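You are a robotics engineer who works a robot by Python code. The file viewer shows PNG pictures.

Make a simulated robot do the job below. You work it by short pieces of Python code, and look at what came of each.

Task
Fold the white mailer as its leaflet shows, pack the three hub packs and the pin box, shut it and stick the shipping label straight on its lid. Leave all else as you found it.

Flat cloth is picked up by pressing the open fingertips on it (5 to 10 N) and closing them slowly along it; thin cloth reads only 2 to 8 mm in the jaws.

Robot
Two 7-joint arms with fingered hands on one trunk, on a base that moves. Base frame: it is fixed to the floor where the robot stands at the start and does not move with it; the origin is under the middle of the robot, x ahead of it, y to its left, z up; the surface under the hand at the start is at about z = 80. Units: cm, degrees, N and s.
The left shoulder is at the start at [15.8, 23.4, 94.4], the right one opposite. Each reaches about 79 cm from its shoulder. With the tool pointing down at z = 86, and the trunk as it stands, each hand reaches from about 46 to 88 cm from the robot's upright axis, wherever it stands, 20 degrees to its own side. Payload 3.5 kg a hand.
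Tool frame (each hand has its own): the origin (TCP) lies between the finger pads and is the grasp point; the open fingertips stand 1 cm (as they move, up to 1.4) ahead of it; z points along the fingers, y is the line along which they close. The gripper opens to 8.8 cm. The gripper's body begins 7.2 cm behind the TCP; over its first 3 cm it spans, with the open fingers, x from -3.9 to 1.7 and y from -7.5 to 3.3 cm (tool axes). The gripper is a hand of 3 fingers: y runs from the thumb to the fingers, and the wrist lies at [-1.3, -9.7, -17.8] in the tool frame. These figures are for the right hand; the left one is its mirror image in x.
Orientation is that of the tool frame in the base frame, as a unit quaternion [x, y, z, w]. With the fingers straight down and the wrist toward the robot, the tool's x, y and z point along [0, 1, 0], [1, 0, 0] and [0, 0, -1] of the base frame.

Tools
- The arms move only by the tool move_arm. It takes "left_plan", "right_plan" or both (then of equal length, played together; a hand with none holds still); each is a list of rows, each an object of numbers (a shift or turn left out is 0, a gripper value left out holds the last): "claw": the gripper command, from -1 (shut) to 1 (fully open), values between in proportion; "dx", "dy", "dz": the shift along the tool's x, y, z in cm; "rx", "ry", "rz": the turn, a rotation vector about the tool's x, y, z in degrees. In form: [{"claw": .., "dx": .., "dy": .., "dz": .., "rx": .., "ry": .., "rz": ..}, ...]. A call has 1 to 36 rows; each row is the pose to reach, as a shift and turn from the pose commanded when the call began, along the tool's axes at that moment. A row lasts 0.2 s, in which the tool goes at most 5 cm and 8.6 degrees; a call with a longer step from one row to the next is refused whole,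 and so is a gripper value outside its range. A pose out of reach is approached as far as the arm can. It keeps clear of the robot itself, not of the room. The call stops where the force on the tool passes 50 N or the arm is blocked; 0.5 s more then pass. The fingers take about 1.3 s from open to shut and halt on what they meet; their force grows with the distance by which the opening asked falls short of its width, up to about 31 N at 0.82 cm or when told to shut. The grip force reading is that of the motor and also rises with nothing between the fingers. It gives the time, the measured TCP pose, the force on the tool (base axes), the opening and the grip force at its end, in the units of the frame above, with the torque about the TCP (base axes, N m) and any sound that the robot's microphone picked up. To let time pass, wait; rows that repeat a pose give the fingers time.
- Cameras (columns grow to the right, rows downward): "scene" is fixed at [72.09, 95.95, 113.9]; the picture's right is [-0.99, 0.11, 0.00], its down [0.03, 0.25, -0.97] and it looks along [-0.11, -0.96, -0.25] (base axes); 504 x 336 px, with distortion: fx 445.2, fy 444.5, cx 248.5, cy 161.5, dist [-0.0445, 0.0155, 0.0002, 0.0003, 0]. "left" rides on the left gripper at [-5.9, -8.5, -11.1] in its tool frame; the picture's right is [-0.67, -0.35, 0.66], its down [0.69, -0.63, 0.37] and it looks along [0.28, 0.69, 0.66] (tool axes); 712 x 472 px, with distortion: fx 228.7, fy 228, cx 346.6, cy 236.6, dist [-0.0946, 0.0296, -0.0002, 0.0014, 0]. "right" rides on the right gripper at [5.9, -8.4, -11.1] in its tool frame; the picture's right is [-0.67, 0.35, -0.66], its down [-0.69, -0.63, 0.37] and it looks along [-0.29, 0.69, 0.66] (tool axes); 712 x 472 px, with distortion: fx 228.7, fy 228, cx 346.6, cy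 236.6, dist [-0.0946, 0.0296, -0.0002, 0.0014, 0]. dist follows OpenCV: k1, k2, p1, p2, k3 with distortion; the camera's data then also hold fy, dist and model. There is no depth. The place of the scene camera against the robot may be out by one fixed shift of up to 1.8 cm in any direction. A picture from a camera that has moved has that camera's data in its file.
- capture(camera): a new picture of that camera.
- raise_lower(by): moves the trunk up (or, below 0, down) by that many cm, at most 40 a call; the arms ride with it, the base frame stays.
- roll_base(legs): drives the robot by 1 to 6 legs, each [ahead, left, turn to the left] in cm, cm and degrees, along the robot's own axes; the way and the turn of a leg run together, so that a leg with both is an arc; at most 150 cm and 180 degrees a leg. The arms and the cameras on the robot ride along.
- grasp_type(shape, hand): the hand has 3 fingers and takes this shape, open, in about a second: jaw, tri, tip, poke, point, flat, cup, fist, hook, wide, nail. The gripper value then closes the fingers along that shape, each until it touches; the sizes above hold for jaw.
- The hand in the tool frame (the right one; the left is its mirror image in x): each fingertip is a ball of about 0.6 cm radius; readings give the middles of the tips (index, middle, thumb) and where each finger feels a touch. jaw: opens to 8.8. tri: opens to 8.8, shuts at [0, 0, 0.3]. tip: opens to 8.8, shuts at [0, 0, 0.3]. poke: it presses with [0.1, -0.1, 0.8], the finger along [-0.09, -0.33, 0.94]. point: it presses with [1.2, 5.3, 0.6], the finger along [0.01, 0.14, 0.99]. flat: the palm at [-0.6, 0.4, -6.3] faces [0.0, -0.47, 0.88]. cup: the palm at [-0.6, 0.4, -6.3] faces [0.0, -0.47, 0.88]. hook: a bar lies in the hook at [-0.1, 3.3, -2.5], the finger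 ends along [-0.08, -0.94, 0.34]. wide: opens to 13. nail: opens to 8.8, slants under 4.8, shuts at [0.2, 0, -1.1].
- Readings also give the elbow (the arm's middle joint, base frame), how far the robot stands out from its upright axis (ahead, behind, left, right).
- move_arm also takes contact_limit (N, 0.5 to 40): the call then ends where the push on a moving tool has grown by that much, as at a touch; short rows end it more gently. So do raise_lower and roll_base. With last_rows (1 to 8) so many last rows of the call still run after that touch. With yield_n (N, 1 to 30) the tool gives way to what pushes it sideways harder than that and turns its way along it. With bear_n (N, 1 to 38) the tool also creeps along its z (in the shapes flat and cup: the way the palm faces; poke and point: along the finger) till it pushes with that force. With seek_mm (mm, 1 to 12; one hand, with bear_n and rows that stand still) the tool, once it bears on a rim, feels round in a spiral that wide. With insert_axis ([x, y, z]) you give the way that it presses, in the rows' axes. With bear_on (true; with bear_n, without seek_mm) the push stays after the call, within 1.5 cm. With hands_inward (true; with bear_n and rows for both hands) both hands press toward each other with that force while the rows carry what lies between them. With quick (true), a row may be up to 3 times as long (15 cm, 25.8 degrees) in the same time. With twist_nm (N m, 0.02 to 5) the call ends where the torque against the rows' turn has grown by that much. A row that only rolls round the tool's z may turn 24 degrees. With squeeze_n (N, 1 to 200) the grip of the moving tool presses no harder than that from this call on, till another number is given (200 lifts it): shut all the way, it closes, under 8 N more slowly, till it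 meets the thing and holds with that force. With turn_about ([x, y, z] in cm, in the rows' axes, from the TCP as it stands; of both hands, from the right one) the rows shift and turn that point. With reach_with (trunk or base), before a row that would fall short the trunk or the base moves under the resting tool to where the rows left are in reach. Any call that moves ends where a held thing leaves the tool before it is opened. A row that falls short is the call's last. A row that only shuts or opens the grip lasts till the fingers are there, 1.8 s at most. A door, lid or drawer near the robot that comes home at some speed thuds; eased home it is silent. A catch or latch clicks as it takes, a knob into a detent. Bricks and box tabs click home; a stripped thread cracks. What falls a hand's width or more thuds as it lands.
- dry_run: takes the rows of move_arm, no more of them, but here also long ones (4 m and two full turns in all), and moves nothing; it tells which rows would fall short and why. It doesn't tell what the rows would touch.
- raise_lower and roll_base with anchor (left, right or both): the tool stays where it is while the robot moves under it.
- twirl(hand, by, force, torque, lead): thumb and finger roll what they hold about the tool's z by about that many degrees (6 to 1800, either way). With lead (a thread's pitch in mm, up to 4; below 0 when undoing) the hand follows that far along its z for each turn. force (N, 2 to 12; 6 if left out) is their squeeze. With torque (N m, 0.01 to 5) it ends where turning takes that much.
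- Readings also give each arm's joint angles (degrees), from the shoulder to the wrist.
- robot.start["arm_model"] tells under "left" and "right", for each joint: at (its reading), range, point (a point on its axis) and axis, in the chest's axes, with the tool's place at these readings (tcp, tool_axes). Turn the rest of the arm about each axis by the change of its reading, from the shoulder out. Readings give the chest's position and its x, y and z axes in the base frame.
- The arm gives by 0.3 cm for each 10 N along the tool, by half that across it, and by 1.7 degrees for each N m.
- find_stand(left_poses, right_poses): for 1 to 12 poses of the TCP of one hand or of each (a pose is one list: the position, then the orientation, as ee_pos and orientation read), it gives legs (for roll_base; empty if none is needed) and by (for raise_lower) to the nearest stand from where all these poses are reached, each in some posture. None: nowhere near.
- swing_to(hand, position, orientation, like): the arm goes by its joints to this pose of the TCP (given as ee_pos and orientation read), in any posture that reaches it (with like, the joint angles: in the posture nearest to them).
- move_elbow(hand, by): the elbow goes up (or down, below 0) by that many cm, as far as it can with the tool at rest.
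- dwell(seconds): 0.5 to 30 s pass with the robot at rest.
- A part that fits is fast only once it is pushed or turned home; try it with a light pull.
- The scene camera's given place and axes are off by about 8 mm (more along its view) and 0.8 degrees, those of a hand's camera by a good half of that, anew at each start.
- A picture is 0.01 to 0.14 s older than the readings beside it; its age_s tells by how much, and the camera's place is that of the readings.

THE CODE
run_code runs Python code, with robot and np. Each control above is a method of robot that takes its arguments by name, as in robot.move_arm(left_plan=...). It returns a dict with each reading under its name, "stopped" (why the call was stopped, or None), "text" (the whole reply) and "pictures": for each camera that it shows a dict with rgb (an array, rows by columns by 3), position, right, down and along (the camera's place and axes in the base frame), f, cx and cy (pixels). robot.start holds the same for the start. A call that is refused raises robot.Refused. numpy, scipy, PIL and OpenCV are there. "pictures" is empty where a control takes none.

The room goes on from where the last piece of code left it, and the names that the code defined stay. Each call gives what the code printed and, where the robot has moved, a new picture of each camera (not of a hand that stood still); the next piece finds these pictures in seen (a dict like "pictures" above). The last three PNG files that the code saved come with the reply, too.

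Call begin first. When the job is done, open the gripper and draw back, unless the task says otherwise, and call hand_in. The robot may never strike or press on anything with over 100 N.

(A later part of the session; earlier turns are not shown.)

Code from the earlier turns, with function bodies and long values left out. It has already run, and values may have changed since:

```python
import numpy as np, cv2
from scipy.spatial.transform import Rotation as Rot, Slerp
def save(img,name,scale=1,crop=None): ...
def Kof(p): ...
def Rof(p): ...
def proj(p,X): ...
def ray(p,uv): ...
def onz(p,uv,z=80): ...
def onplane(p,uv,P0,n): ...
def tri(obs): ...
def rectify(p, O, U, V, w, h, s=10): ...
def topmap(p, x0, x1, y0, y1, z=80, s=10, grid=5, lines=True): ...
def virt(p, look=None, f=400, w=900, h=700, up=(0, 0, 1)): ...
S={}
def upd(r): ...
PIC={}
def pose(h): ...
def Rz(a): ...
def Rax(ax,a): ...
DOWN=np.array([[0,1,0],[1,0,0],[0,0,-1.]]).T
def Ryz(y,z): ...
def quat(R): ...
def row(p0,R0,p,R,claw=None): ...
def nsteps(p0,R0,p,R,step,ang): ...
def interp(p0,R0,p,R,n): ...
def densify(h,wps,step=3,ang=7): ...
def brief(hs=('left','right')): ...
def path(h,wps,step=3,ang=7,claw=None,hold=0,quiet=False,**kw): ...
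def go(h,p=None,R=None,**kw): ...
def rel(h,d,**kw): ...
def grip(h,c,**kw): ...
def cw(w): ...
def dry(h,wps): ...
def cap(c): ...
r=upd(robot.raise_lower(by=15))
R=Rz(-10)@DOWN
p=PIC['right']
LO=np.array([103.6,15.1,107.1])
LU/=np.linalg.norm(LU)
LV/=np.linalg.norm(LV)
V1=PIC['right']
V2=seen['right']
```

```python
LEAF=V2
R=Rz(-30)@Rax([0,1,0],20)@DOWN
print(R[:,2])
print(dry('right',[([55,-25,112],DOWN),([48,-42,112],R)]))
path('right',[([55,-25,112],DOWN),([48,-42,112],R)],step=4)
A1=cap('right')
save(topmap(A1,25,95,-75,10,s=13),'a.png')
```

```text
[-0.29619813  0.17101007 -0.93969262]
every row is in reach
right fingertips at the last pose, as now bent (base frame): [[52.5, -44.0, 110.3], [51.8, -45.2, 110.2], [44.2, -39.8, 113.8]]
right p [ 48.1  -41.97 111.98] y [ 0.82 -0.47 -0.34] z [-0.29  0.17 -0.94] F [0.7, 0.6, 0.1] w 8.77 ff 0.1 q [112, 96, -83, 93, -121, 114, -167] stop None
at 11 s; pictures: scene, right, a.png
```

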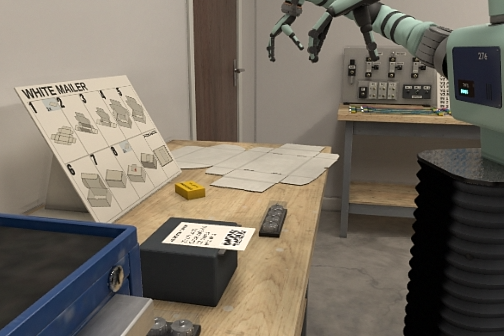

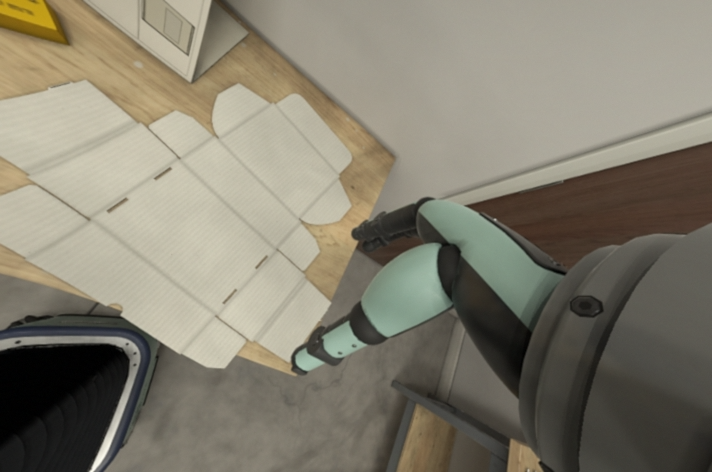

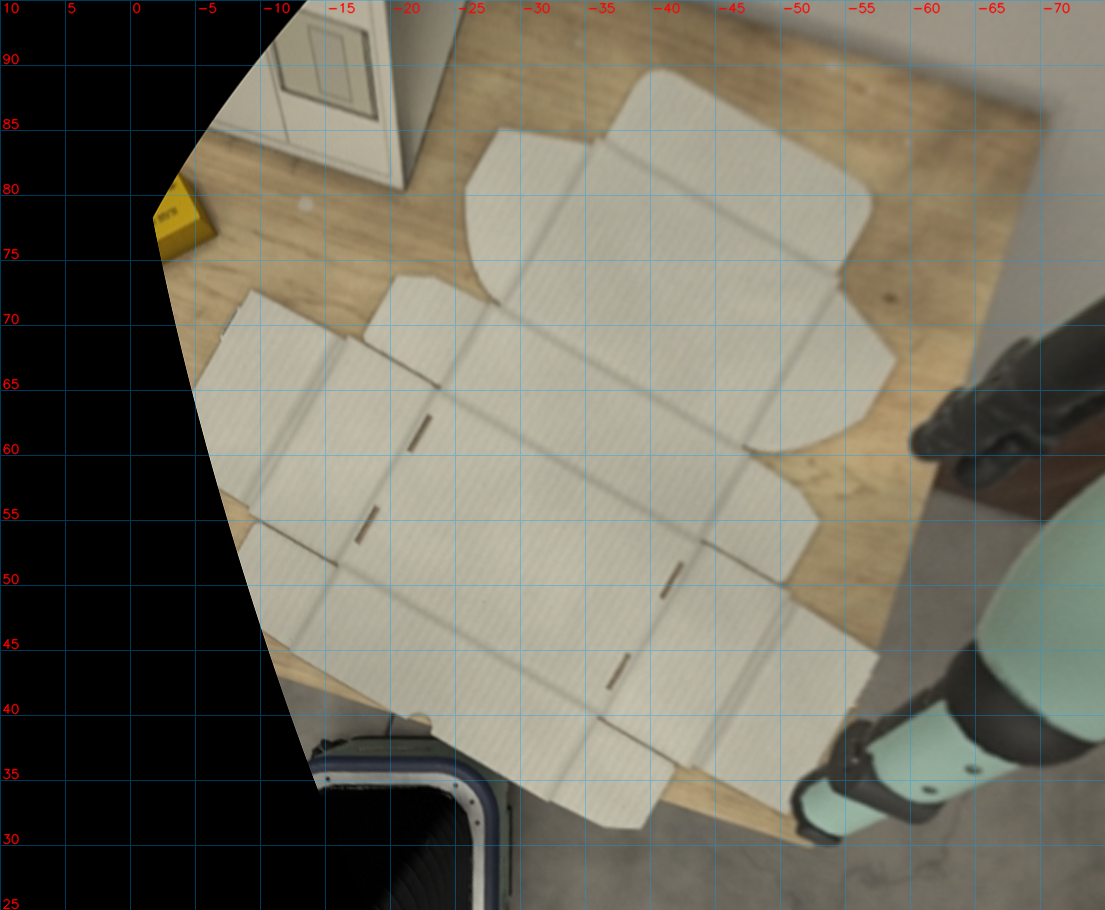

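```python
go('right',[46,-20,112],DOWN,step=4)
r=upd(robot.roll_base(legs=[[0,0,-30],[4,0,0]])); print(r['text'])
A2=cap('right');A3=cap('left')
BC=np.array([52.5,-29.9,80.]);BH=-30.3
def boxmap(p,u0=-22,u1=45,v0=-35,v1=35,z=0,s=16,grid=5,lines=True):
    Rb=Rz(BH); q=dict(p); q['position']=Rb.T@(np.asarray(p['position'])-BC)
    for k in('right','down','along'): q[k]=Rb.T@np.asarray(p[k])
    return topmap(q,u0,u1,v0,v1,z,s,grid,lines)
save(boxmap(A1),'a.png');save(boxmap(A2),'b.png');save(boxmap(A3),'c.png')
```

```text
right p [ 46.09 -20.21 112.03] y [ 1.   -0.   -0.01] z [-0.01 -0.01 -1.  ] F [0.3, 0.7, -0.5] w 8.77 ff 0.1 q [116, 84, -74, 125, -123, 98, -141] stop None
clock: 15.3
left_ee_pos: [60.81, -4.33, 111.79]
left_orientation: [0.865, 0.502, -0.003, -0.002]
left_wrist_force: [0.5, 0.1, -0.3]
left_moment: [0.0, 0.01, -0.02]
left_width: 8.76
left_finger_force: 0.0
left_shape: jaw
left_fingertips: [[-0.42, 4.88, 0.2], [0.85, 4.99, 0.3], [0.05, -5.03, 0.12]]
left_joint angles: [89.8, 85.1, -48.7, 114.7, 114.0, -102.5, 84.8]
left_elbow: [47.71, 28.75, 120.5]
right_ee_pos: [33.49, -42.46, 112.07]
right_orientation: [0.866, 0.501, -0.003, -0.003]
right_wrist_force: [0.0, 0.3, 0.4]
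right_moment: [-0.01, -0.01, 0.06]
right_width: 8.77
right_finger_force: 0.1
right_shape: jaw
right_fingertips: [[0.53, 4.88, 0.12], [-0.92, 5.0, 0.32], [0.06, -4.96, 0.1]]
right_joint angles: [115.5, 84.8, -73.6, 125.5, -122.9, 97.9, -141.0]
right_elbow: [0.25, -53.99, 125.97]
trunk travel left (down, up): [-19.9, 25.5]
robot x, y, heading: [3.48, -1.94, -29.9]
stands out: [57.3, 25.4, 55.3, 53.3]
chest position: [5.9, -3.34, 112.12]
chest axes: [[0.8533, -0.4905, -0.1769], [0.4983, 0.867, -0.0001], [0.1535, -0.088, 0.9842]]
at 15 s; pictures: scene, right, left, a.png, b.png, c.png
```

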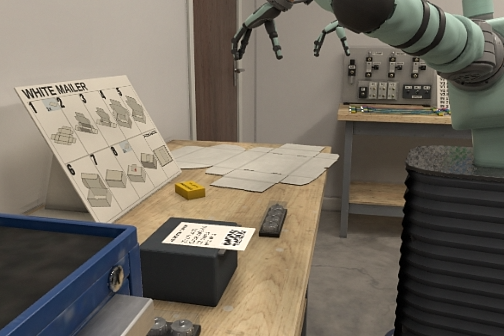

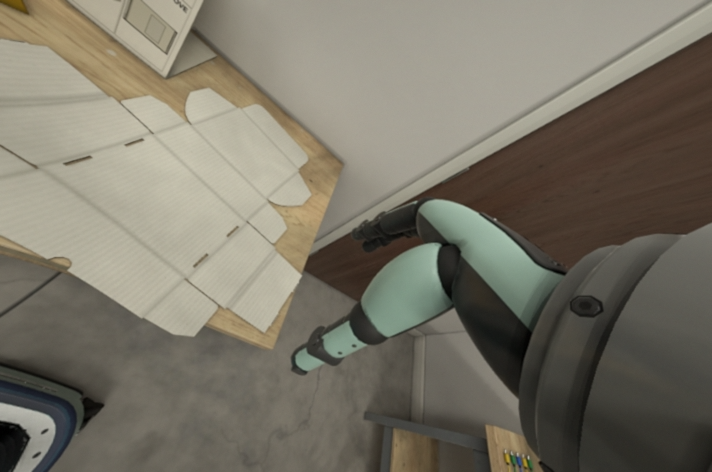

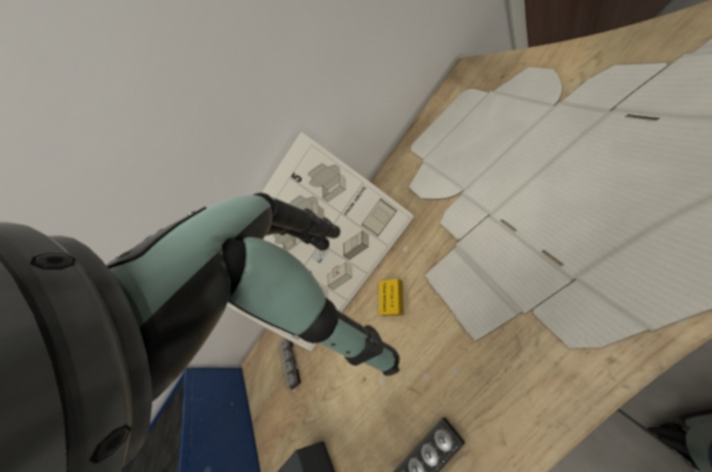

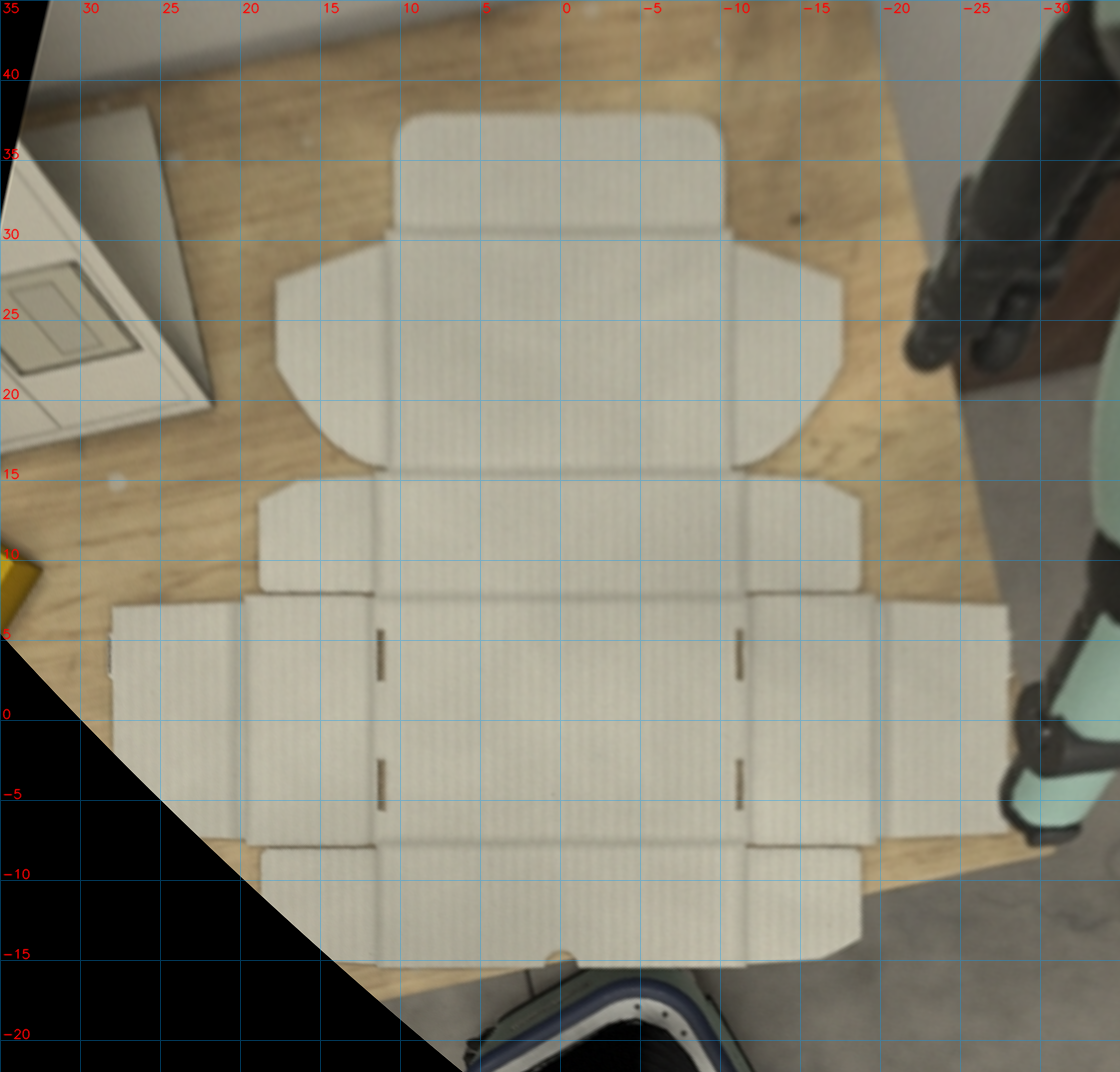

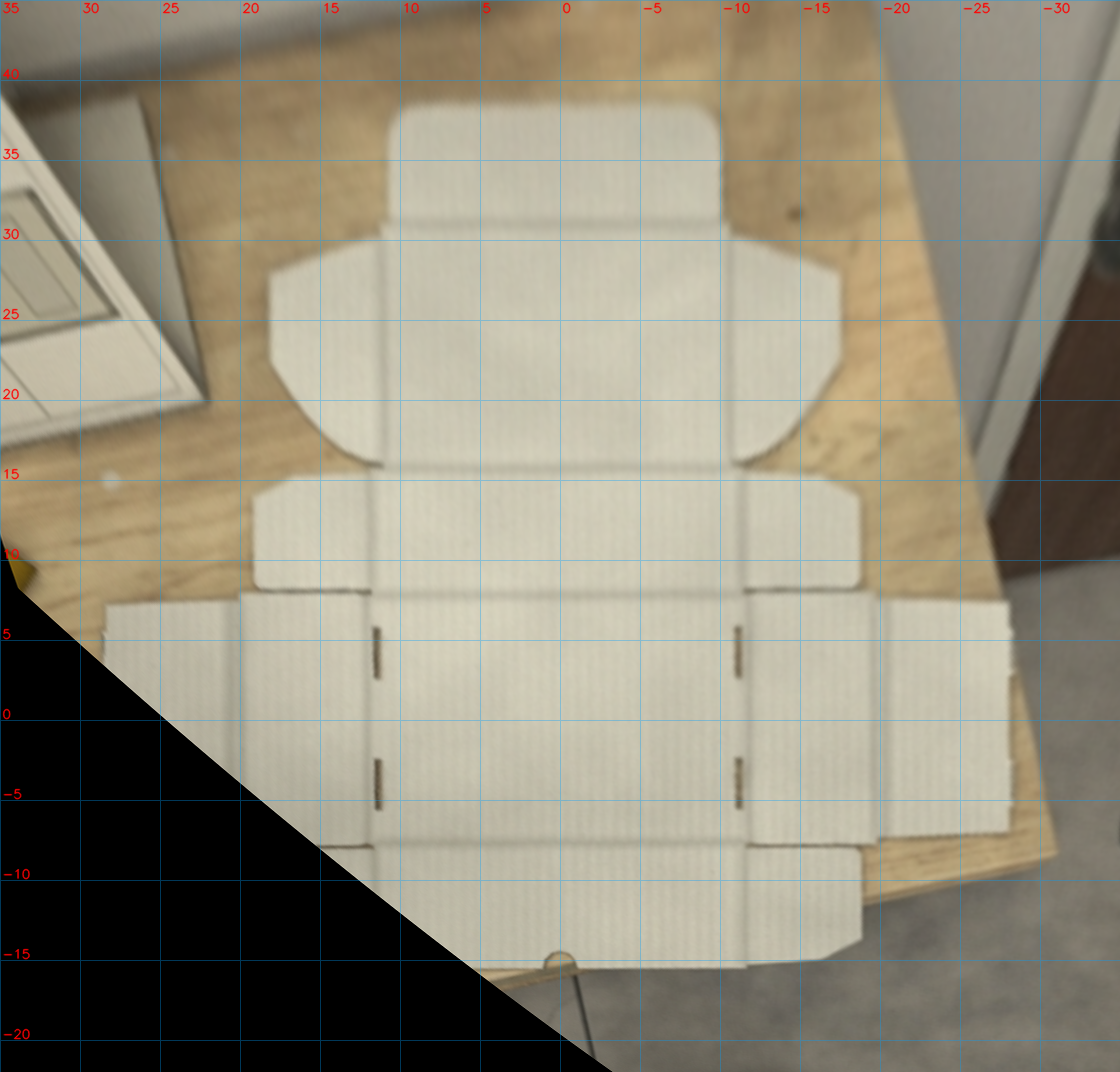

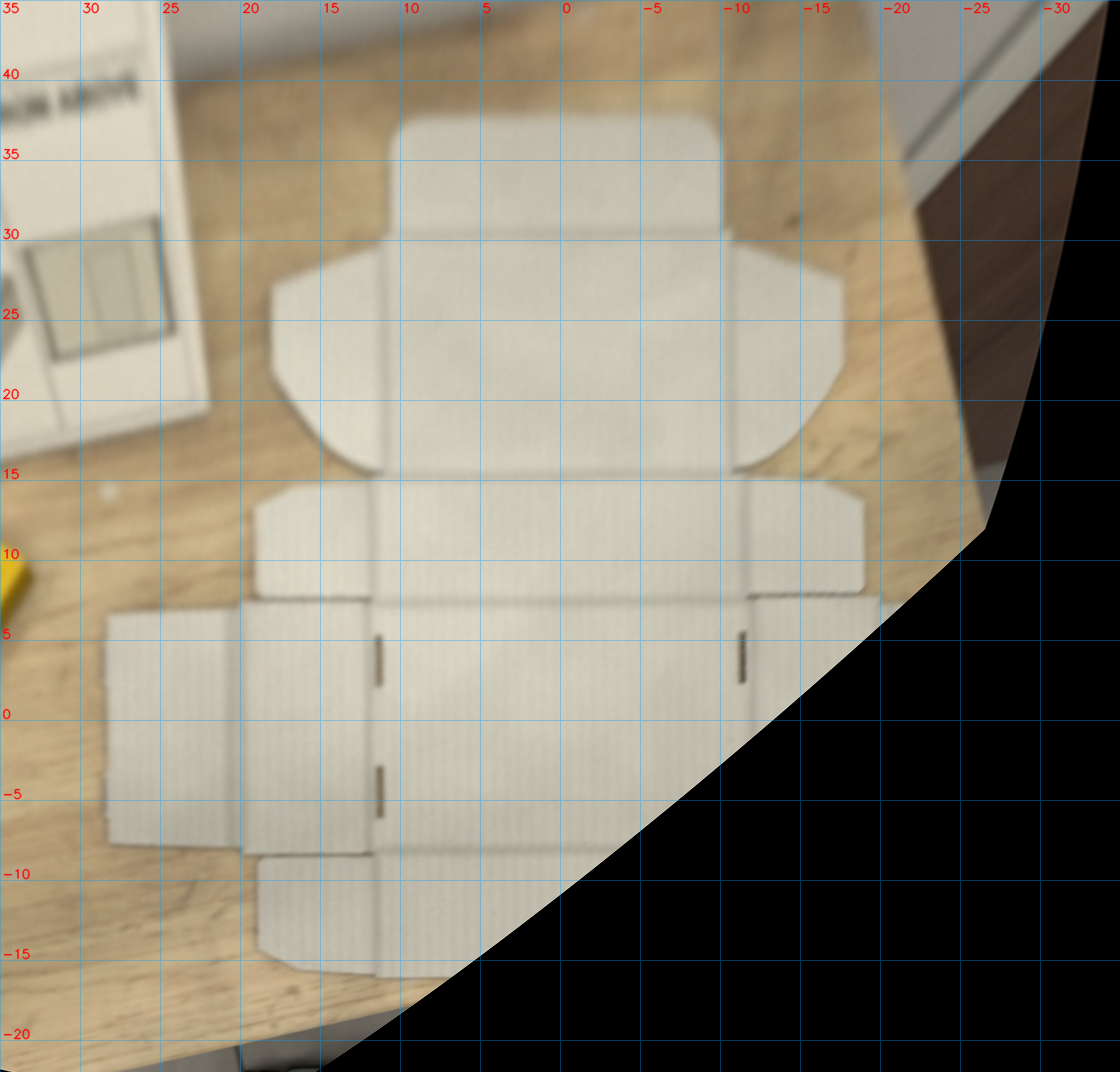

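```python
lib3=r'''
AM=robot.start['arm_model']
def chest(): return np.array(S['chest position'],float),np.array(S['chest axes'],float).T
def _rv(ax,a):
    x,y,z=ax;K=np.array([[0,-z,y],[z,0,-x],[-y,x,0]]);return np.eye(3)+np.sin(a)*K+(1-np.cos(a))*K@K
_M={h:dict(at=np.array(AM[h]['at']),rg=np.array(AM[h]['range']),pt=np.array(AM[h]['point']),ax=np.array(AM[h]['axis'])/np.linalg.norm(AM[h]['axis'],axis=1,keepdims=True),tcp=np.array(AM[h]['tcp']),R=Rot.from_matrix(np.array(AM[h]['tool_axes']).T).as_matrix()) for h in('left','right')}
def fk(h,q,ch=None):
    m=_M[h]; t,R=chest() if ch is None else ch; P=[];A=[]
    for i in range(7):
        P.append(R@m['pt'][i]+t);A.append(R@m['ax'][i])
        Ri=_rv(m['ax'][i],np.radians(q[i]-m['at'][i]))
        t=t+R@(m['pt'][i]-Ri@m['pt'][i]);R=R@Ri
    return R@m['tcp']+t,R@m['R'],np.array(P),np.array(A)
def ik(h,p,R,q0=None,ch=None,it=80,margin=3):
    m=_M[h]; q=np.array(S[h+'_joint angles'] if q0 is None else q0,float)
    lo=m['rg'][:,0]+margin;hi=m['rg'][:,1]-margin
    for k in range(it):
        pc,Rc,P,A=fk(h,q,ch)
        e=np.r_[np.asarray(p)-pc,20*Rot.from_matrix(R@Rc.T).as_rotvec()]
        if np.linalg.norm(e)<.03: break
        J=np.r_[np.cross(A,pc-P).T,20*A.T]
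        W=np.ones(7)
        for _ in range(3):
            Jw=J*W; dq=W*(Jw.T@np.linalg.solve(Jw@Jw.T+1.0*np.eye(6),e))
            bad=((q>=hi-1e-6)&(dq>0))|((q<=lo+1e-6)&(dq<0))
            if not bad.any(): break
            W[bad]=0
        dq=np.degrees(dq); dq*=min(1,15/max(np.abs(dq).max(),1e-9))
        q=np.clip(q+dq,lo,hi)
    return q,float(np.linalg.norm(e))
def iks(h,p,R,n=30,ch=None,seed=0):
    rg=_M[h]['rg'];rs=np.random.RandomState(seed);out=[]
    for i in range(n):
        q,e=ik(h,p,R,rs.uniform(rg[:,0],rg[:,1])*.8,ch)
        if e<.1: out.append(q)
    return out
def B(u,v,z): return BC+Rz(BH)@np.array([u,v,z],float)
def toB(p): return (np.asarray(p,float)-BC)@Rz(BH)
def BR(R): return Rz(BH)@R
def tips(h):
    p,R=pose(h); return p+np.array(S[h+'_fingertips'])@R.T
def shape(h,s):
    r=upd(robot.grasp_type(shape=s,hand=h)); return r
'''
open('lib3.py','w').write(lib3); exec(lib3)
for h in('left','right'):
    p,R,P,A=fk(h,S[h+'_joint angles']); print(p-pose(h)[0],np.degrees(Rot.from_matrix(R.T@pose(h)[1]).magnitude())); print(((P-p)@R).round(1)); print((A@R).round(2))
print(toB(pose('left')[0]),toB(pose('right')[0]))
go('right',B(-4,-3,22),BR(DOWN),step=4)
go('left',B(-4,20,22),BR(Rz(-60)@DOWN),step=4)
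```

```text
[-0.38288825  0.3236457   0.18095327] 0.3265766380704192
[[ -9.2 -44.2   0.5]
 [ -3.  -41.9  -1. ]
 [  4.9 -38.1  -2.8]
 [ 22.2 -27.   -8.4]
 [ 16.7 -20.  -12.1]
 [  1.3  -9.7 -17.8]
 [  1.3  -6.4 -13.4]]
[[-0.95 -0.05  0.29]
 [-0.3   0.17 -0.94]
 [-0.88 -0.42  0.21]
 [-0.01  0.46  0.89]
 [ 0.79 -0.53  0.29]
 [-0.08 -0.99  0.12]
 [ 0.   -0.6  -0.8 ]]
[-0.5112984   0.14779485  0.19718363] 0.27266946006546666
[[  2.9 -39.4   0.9]
 [ -3.  -37.2  -1.4]
 [-10.5 -33.5  -4.7]
 [-26.6 -22.6 -13.5]
 [-19.2 -16.9 -15.9]
 [ -1.3  -9.7 -17.8]
 [ -1.3  -6.4 -13.4]]
[[-0.96  0.05 -0.29]
 [-0.27  0.28  0.92]
 [-0.83  0.41 -0.36]
 [ 0.12 -0.51 -0.85]
 [ 0.92  0.37 -0.1 ]
 [ 0.67 -0.13  0.73]
 [-0.    0.6   0.8 ]]
[-5.72595432 26.26964878 31.79      ] [-10.07628246 -20.43531824  32.07      ]
right p [ 47.38 -30.45 102.16] y [ 0.86 -0.5   0.  ] z [ 0. -0. -1.] F [-0.5, 0.0, 0.5] w 8.77 ff 0.0 q [112, 47, -82, 108, -140, 96, -120] stop None
left p [ 58.94 -10.86 102.19] y [-0. -1. -0.] z [ 0. -0. -1.] F [0.3, 0.2, -0.2] w 8.76 ff 0.1 q [70, 70, -38, 103, 123, -85, 11] stop None
at 21 s; pictures: scene, right, left
```

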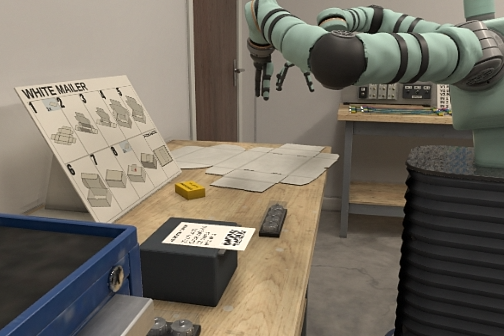

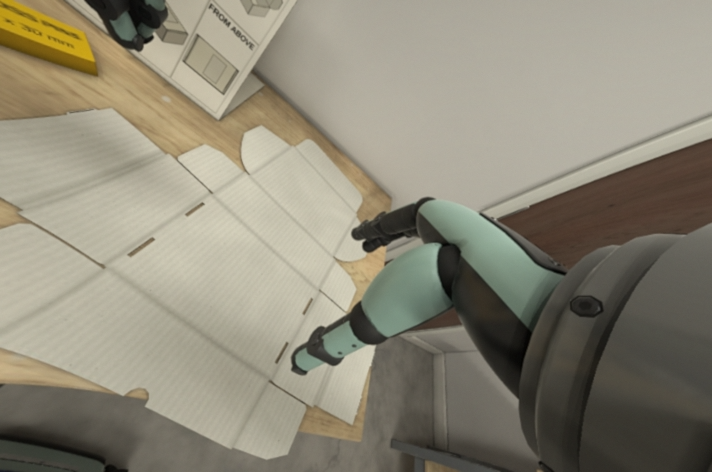

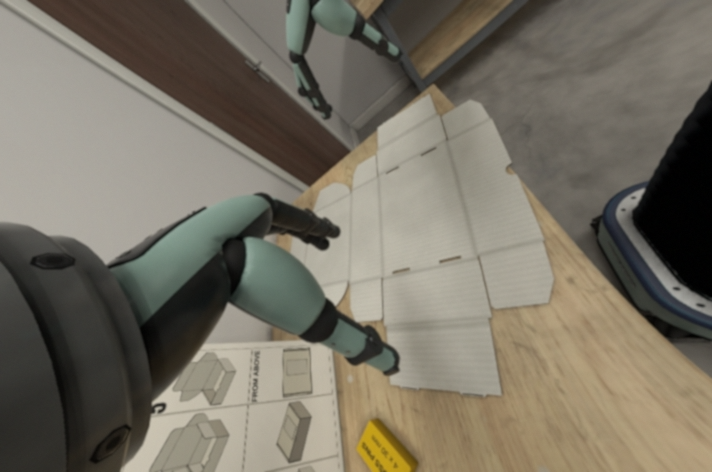

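```python
A4=seen['right'];A5=seen['left']
go('left',B(-4,17,36),BR(Rz(-72)@DOWN),step=4)
def toolview(p,h,x=0,s=22):
    t,R=pose(h)
    im=rectify(p,t+R@np.array([x,11,-20]),-R[:,1],R[:,2],24,23,s).copy()
    for y in range(-12,11,2):
        for z in range(-20,3,2):
            cv2.circle(im,(int((11-y)*s),int((z+20)*s)),2 if (y or z) else 4,(255,0,0) if (y==0 or z==0) else (255,255,0),-1)
    return im
ims=[];HS={}
def shot(name):
    p=cap('left'); im=toolview(p,'right'); cv2.putText(im,name,(5,25),0,.8,(255,0,0),2); ims.append(im); HS[name]=(p,pose('right'),S['right_fingertips']); print(name,S['right_fingertips'],S['right_width'])
shot('jaw')
grip('right',cw(3));shot('jaw3')
grip('right',-1);shot('jaw shut')
for s_ in('poke','point','flat'):
    shape('right',s_);shot(s_)
save(np.vstack([np.hstack(ims[:3]),np.hstack(ims[3:6])]),'a.png')
ims=[]
shape('right','hook');shot('hook')
shape('right','wide');shot('wide')
shape('right','nail');grip('right',cw(3));shot('nail3')
grip('right',-1);shot('nail shut')
shape('right','tip');grip('right',-1);shot('tip shut')
shape('right','fist');shot('fist')
save(np.vstack([np.hstack(ims[:3]),np.hstack(ims[3:6])]),'b.png')
```

```text
left p [ 57.71 -13.08 116.03] y [-0.21 -0.98 -0.  ] z [-0.  0. -1.] F [0.6, -0.2, 0.1] w 8.76 ff 0.1 q [93, 64, -42, 86, 146, -107, 11] stop None
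jaw [[0.53, 4.88, 0.12], [-0.92, 5.0, 0.32], [0.06, -4.96, 0.1]] 8.77
right p [ 47.42 -30.61 102.12] y [ 0.86 -0.5   0.  ] z [ 0. -0. -1.] F [0.1, -0.4, 0.3] w 2.82 ff 0.1 q [112, 47, -82, 108, -141, 96, -120] stop None
jaw3 [[0.49, 1.99, 0.28], [-0.86, 2.11, 0.26], [0.04, -2.14, 0.3]] 2.82
right p [ 47.42 -30.62 102.12] y [ 0.86 -0.5   0.  ] z [ 0. -0. -1.] F [0.6, -0.4, 0.9] w 0.02 ff 22.4 q [112, 47, -82, 108, -141, 96, -120] stop None
jaw shut [[0.52, 0.33, 0.42], [-0.92, 0.16, 0.31], [-0.03, -0.57, 0.25]] 0.02
poke [[0.12, 0.28, 0.32], [-0.86, -0.36, -3.31], [1.09, 0.08, -3.09]] 0.02
point [[1.12, 5.42, 0.13], [-0.85, -0.65, -4.58], [1.49, 2.77, -2.36]] 0.02
flat [[1.02, 7.63, -1.54], [-0.88, 8.44, -1.0], [3.57, 4.59, -3.85]] 0.02
hook [[0.75, 2.87, -1.38], [-0.9, 3.36, -0.78], [4.01, 4.23, -3.5]] 3.98
wide [[0.48, 7.03, -1.19], [-0.86, 6.73, -0.97], [0.74, -6.3, -0.73]] 10.81
right p [ 47.42 -30.62 102.12] y [ 0.86 -0.5   0.  ] z [ 0. -0. -1.] F [-1.4, -0.3, -0.3] w 2.86 ff 0.1 q [112, 47, -82, 108, -141, 96, -120] stop None
nail3 [[0.12, 1.91, -1.08], [-0.69, -0.26, -3.99], [0.06, -2.12, -1.19]] 2.86
right p [ 47.42 -30.61 102.12] y [ 0.86 -0.5   0.  ] z [ 0. -0. -1.] F [-0.7, 1.0, -0.2] w 0.01 ff 16.9 q [112, 47, -82, 108, -141, 96, -120] stop None
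nail shut [[0.44, 0.42, -0.98], [-0.64, -0.26, -3.82], [0.24, -0.64, -1.12]] 0.01
right p [ 47.42 -30.61 102.12] y [ 0.86 -0.5   0.  ] z [ 0. -0. -1.] F [0.4, 0.4, 0.9] w 0.01 ff 31.0 q [112, 47, -82, 108, -141, 96, -120] stop None
tip shut [[0.12, 0.0, 0.37], [-0.71, -0.34, -3.98], [-0.02, -0.74, 0.31]] 0.01
fist [[0.35, 0.14, -3.5], [-0.81, -0.7, -4.27], [0.8, 3.46, -3.64]] 0.01
at 43 s; pictures: scene, right, left, a.png, b.png
```

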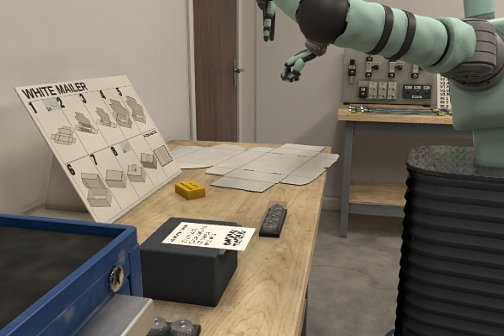

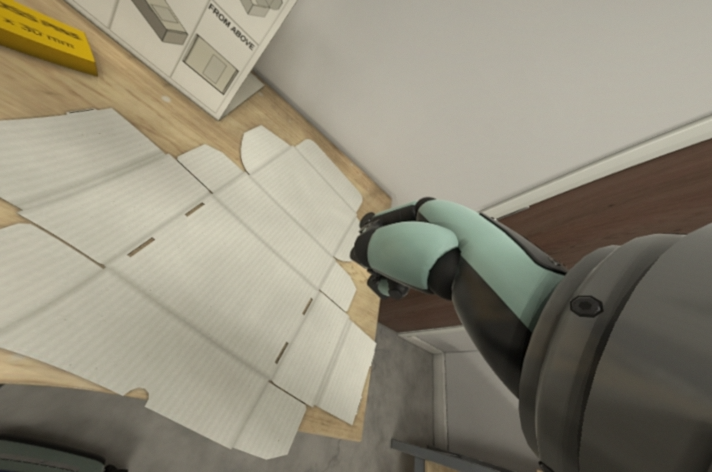

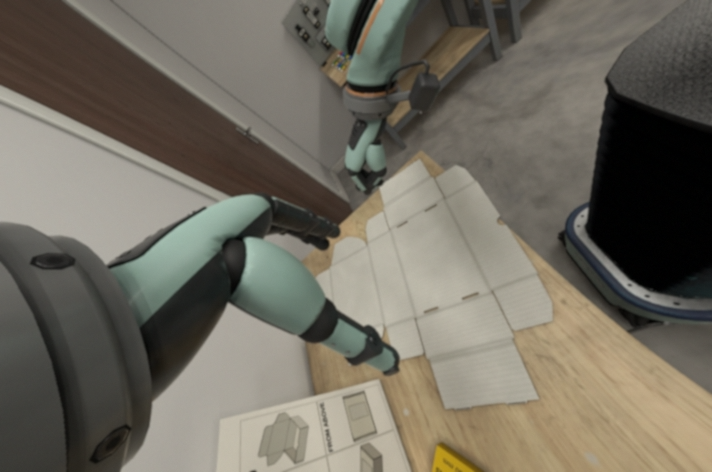

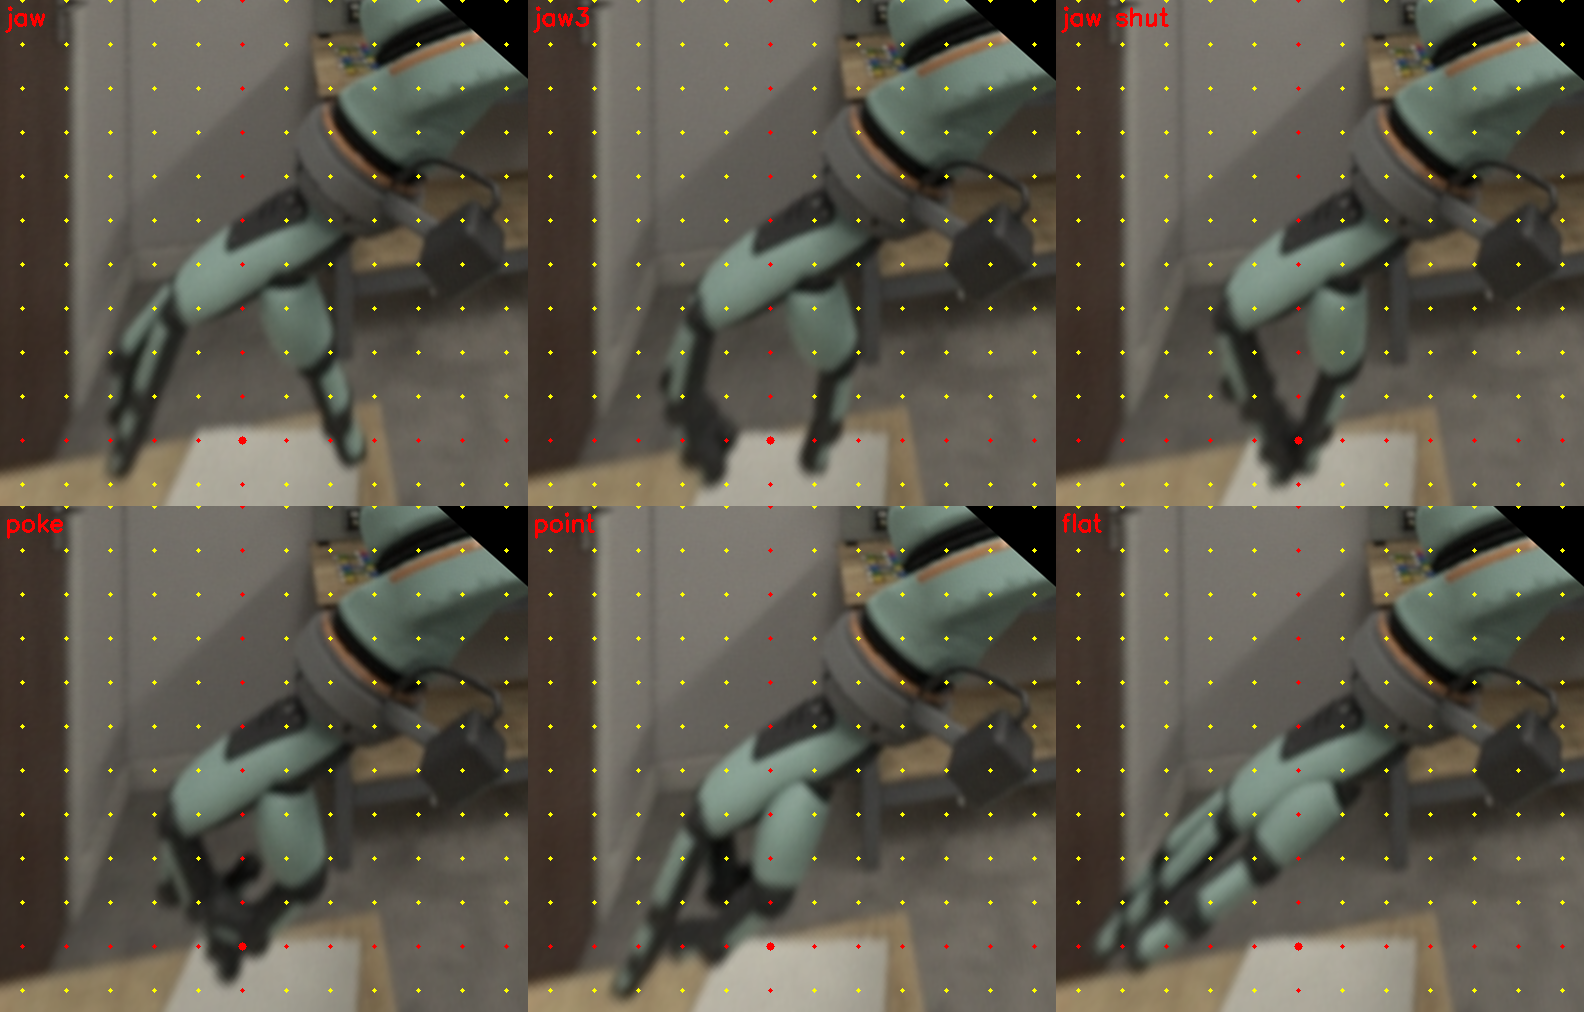

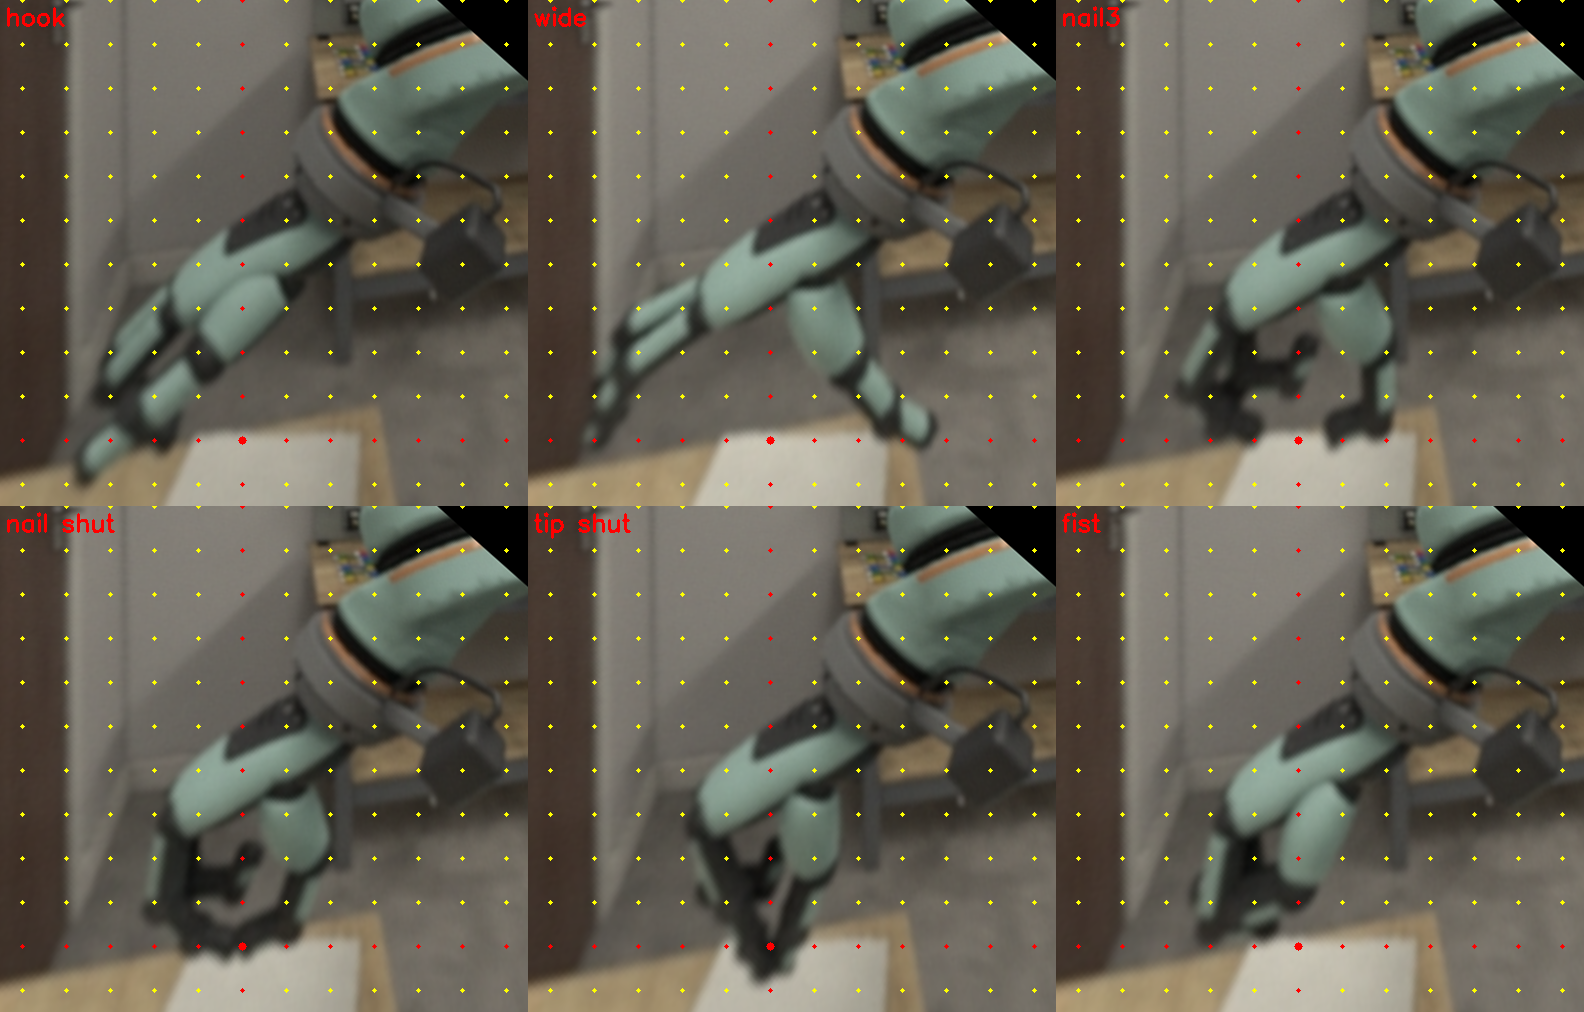

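```python
shape('right','poke')
def touch(h,d,lim=2.0,step=0.25,**kw):
    p0,R0=pose(h); return path(h,[(p0+np.asarray(d,float),R0)],step=step,contact_limit=lim,**kw)
go('left',B(-4,22,28),BR(Rz(-72)@DOWN),step=4)
go('right',B(0,-5,3.5),BR(DOWN),step=3)
r=touch('right',[0,0,-3.5],2.0); print(r['text'])
print(toB(tips('right')))
r=upd(robot.dwell(seconds=1)); brief('right'); print(toB(tips('right')))
T1=cap('right');T1l=cap('left')
rel('right',[0,0,3])
go('right',B(20,-21,3.5),BR(DOWN),step=3)
r=touch('right',[0,0,-3.5],2.0); print(toB(tips('right')))
r=upd(robot.dwell(seconds=1)); brief('right'); print(toB(tips('right')))
T2=cap('right')
rel('right',[0,0,3])
```

```text
left p [ 60.29  -8.87 107.91] y [-0.21 -0.98  0.  ] z [-0. -0. -1.] F [-0.4, -0.5, 0.2] w 8.76 ff 0.1 q [77, 70, -37, 92, 141, -100, 0] stop None
right p [ 49.63 -34.15  83.49] y [ 0.86 -0.5  -0.  ] z [-0. -0. -1.] F [-0.7, 0.5, 0.0] w 0.01 ff 0.0 q [93, 40, -93, 98, -156, 78, -108] stop None
right p [ 49.95 -34.04  80.67] y [ 0.86 -0.5  -0.  ] z [-0. -0. -1.] F [0.6, -0.3, 0.9] w 0.01 ff 0.0 q [90, 37, -94, 95, -158, 76, -107] stop stopped in row 13 (right hand): the force on the tool changed by as much as was asked; the commanded pose now lies on the row's line, as far along as the tool got
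clock: 50.4
left_ee_pos: [60.28, -8.98, 107.82]
left_orientation: [0.994, -0.107, -0.001, 0.0]
left_wrist_force: [-0.1, -0.2, 0.5]
left_moment: [-0.02, 0.0, 0.0]
left_width: 8.76
left_finger_force: 0.0
left_shape: jaw
left_fingertips: [[-0.42, 4.88, 0.2], [0.85, 4.99, 0.3], [0.05, -5.03, 0.12]]
left_joint angles: [77.5, 69.7, -37.1, 91.8, 141.1, -99.6, 0.5]
left_elbow: [51.28, 23.68, 114.01]
right_ee_pos: [49.95, -34.04, 80.67]
right_orientation: [0.867, 0.499, -0.002, 0.001]
right_wrist_force: [0.6, -0.3, 0.9]
right_moment: [0.03, 0.05, -0.02]
right_width: 0.01
right_finger_force: 0.0
right_shape: poke
right_fingertips: [[0.41, -1.26, -0.32], [-0.96, -0.52, -3.41], [0.56, 1.51, -3.83]]
right_touch: [[0.62, -1.01, 0.38], -, -]
right_joint angles: [89.9, 37.4, -93.7, 94.6, -158.0, 76.3, -106.9]
right_elbow: [20.46, -47.47, 110.14]
right joints allow a turn about the tool's z of: [100.0, -50.0]
trunk travel left (down, up): [-20.0, 25.5]
robot x, y, heading: [3.46, -1.92, -29.9]
stands out: [59.9, 25.4, 53.4, 37.7]
chest position: [5.79, -3.12, 112.13]
chest axes: [[0.8535, -0.4907, -0.1751], [0.4983, 0.867, -0.0009], [0.1523, -0.0865, 0.9845]]
stopped in row 13 (right hand): the force on the tool changed by as much as was asked; the commanded pose now lies on the row's line, as far along as the tool got
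[[-1.37386769 -4.45276749  0.9884969 ]
 [-0.62962872 -5.80708513  4.08438645]
 [ 1.39662307 -4.28009518  4.49706716]]
right p [ 49.94 -34.07  80.64] y [ 0.86 -0.5  -0.  ] z [-0. -0. -1.] F [0.8, -0.8, -0.9] w 0.01 ff 0.1 q [90, 37, -94, 95, -158, 76, -107] stop None
[[-1.40740352 -4.47403913  0.90846325]
 [-0.62312685 -5.83803227  4.05438645]
 [ 1.40312494 -4.31104232  4.46706716]]
right p [ 49.96 -34.11  83.68] y [ 0.86 -0.5  -0.  ] z [-0. -0. -1.] F [0.0, -0.8, 0.7] w 0.01 ff 0.1 q [93, 39, -93, 97, -155, 78, -108] stop None
right p [ 59.04 -57.84  83.39] y [ 0.86 -0.51 -0.  ] z [-0.    0.01 -1.  ] F [0.6, 0.3, 0.2] w 0.01 ff 0.0 q [87, 26, -80, 22, -110, 49, -173] stop None
right p [ 59.01 -57.54  81.38] y [ 0.86 -0.51 -0.  ] z [ 0.    0.01 -1.  ] F [-1.8, -0.6, -0.5] w 0.01 ff 0.1 q [88, 24, -97, 19, -91, 43, -173] stop None
[[ 18.25777608 -20.2070612    1.76396411]
 [ 19.04733477 -21.55648521   4.78547894]
 [ 21.08351924 -20.04625365   5.21074761]]
right p [ 59.   -57.55  81.39] y [ 0.86 -0.51 -0.  ] z [ 0.    0.01 -1.  ] F [0.3, 0.5, 0.3] w 0.01 ff 0.1 q [88, 24, -97, 19, -91, 43, -173] stop None
[[ 18.11411503 -20.24022686   1.77406336]
 [ 19.04374609 -21.57016444   4.79547894]
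 [ 21.07993056 -20.05993289   5.22074761]]
right p [ 58.74 -57.45  84.27] y [ 0.86 -0.51 -0.  ] z [ 0.    0.01 -1.  ] F [0.5, -0.2, -0.4] w 0.01 ff 0.0 q [92, 30, -100, 30, -94, 44, -166] stop None
at 59 s; pictures: scene, right, left
```

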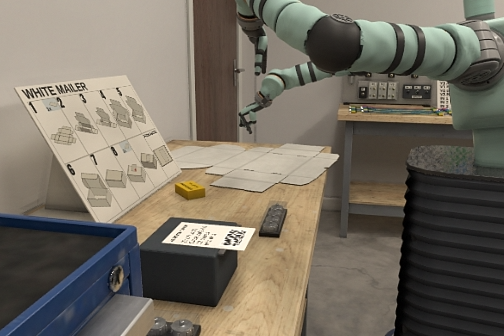

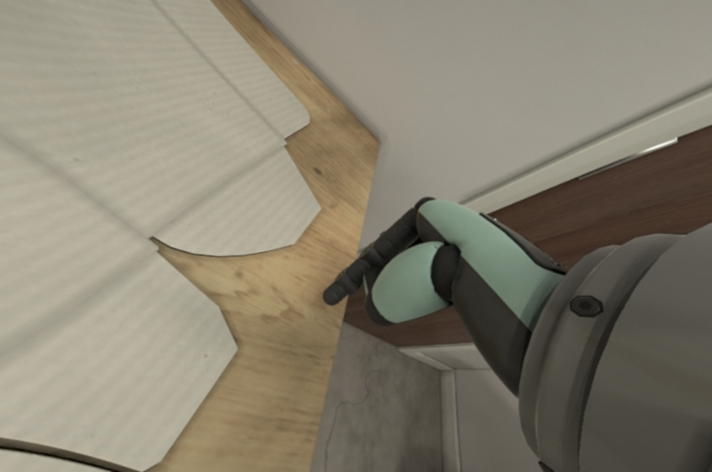

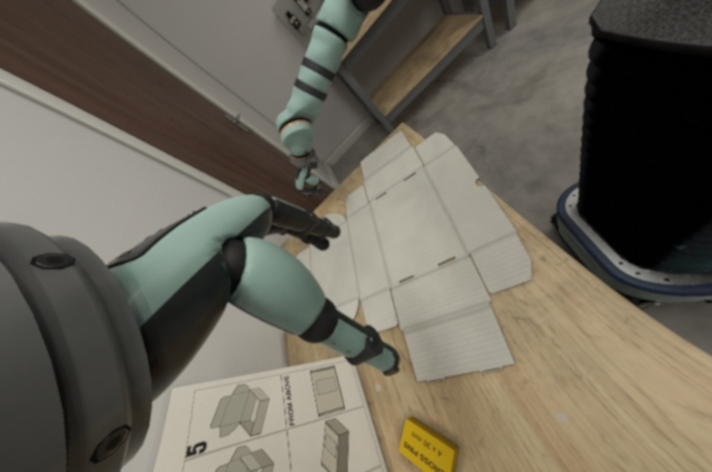

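```python
shape('right','jaw')
CR=[A1,A2,A4]; CL=[A3,A5,T1l]
go('left',B(-6,30,28),BR(Rz(-40)@DOWN),step=4); CL.append(cap('left'))
path('right',[(B(8,-21,12),BR(DOWN)),(B(4,-14,16),BR(Rz(55)@DOWN))],step=4); CR.append(cap('right'))
go('right',B(3,-5,10),BR(Rz(70)@DOWN),step=4); CR.append(cap('right'))
go('right',B(-3,-8,9),BR(Rz(0)@DOWN),step=4); CR.append(cap('right'))
go('right',B(2,-16,22),BR(Rz(20)@Rax([0,1,0],15)@DOWN),step=4); CR.append(cap('right'))
go('right',B(-6,-30,20),BR(DOWN),step=4); CR.append(cap('right'))
go('left',B(4,12,16),BR(Rz(-55)@DOWN),step=4); CL.append(cap('left'))
go('left',B(3,5,10),BR(Rz(-70)@DOWN),step=4); CL.append(cap('left'))
go('left',B(-3,8,9),BR(DOWN),step=4); CL.append(cap('left'))
go('left',B(0,14,22),BR(Rz(-20)@Rax([0,1,0],15)@DOWN),step=4); CL.append(cap('left'))
ims=[boxmap(p,z=.25,s=5,grid=0) for p in CR+CL]
save(np.vstack([np.hstack(ims[i:i+4]) for i in range(0,16,4)]),'a.png')
```

```text
left p [ 62.32  -0.79 108.15] y [ 0.34 -0.94  0.  ] z [-0. -0. -1.] F [-0.2, 0.2, -0.9] w 8.76 ff 0.1 q [68, 89, -34, 105, 129, -84, 20] stop None
right p [ 48.58 -46.94  94.57] y [1.   0.07 0.01] z [ 0.01 -0.   -1.  ] F [-0.3, 0.4, 0.2] w 8.26 ff 0.1 q [109, 62, -106, 91, -93, 37, -171] stop None
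right p [ 48.6  -46.94  94.39] y [1.   0.07 0.01] z [ 0.01 -0.01 -1.  ] F [0.3, 0.5, -0.1] w 8.26 ff 0.0 q [109, 62, -106, 91, -93, 38, -172] stop None
right p [ 45.67 -35.13  88.85] y [ 0.86 -0.5   0.  ] z [ 0.  0. -1.] F [0.2, 0.0, 0.2] w 8.26 ff 0.2 q [113, 47, -111, 111, -144, 68, -94] stop None
right p [ 46.54 -45.08 101.96] y [ 0.95 -0.17 -0.26] z [-0.26  0.05 -0.97] F [0.7, -0.6, 0.3] w 8.26 ff 0.0 q [120, 58, -105, 86, -92, 68, -170] stop None
right p [ 32.04 -52.5  100.07] y [ 0.87 -0.5   0.01] z [ 0.   -0.01 -1.  ] F [-1.1, 1.1, -0.1] w 8.26 ff 0.0 q [123, 94, -113, 124, -125, 62, -133] stop None
left p [ 61.89 -21.56  96.  ] y [ 0.08 -1.   -0.01] z [ 0.    0.01 -1.  ] F [-0.5, -0.8, 0.1] w 8.76 ff 0.1 q [76, 50, -47, 84, 107, -80, 12] stop None
left p [ 57.86 -26.86  90.06] y [-0.18 -0.98  0.  ] z [ 0. -0. -1.] F [0.1, 0.2, -0.6] w 8.76 ff 0.1 q [74, 38, -48, 76, 106, -78, -4] stop None
left p [ 53.92 -21.51  88.95] y [ 0.86 -0.5   0.01] z [ 0.   -0.01 -1.  ] F [-0.1, 0.2, -0.2] w 8.76 ff 0.0 q [72, 44, -60, 111, 73, -106, 109] stop None
left p [ 59.61 -17.91 101.68] y [ 0.62 -0.74 -0.26] z [-0.17  0.2  -0.97] F [-0.2, -0.5, 0.2] w 8.76 ff 0.1 q [86, 52, -50, 92, 111, -109, 69] stop None
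at 78 s; pictures: scene, right, left, a.png
```

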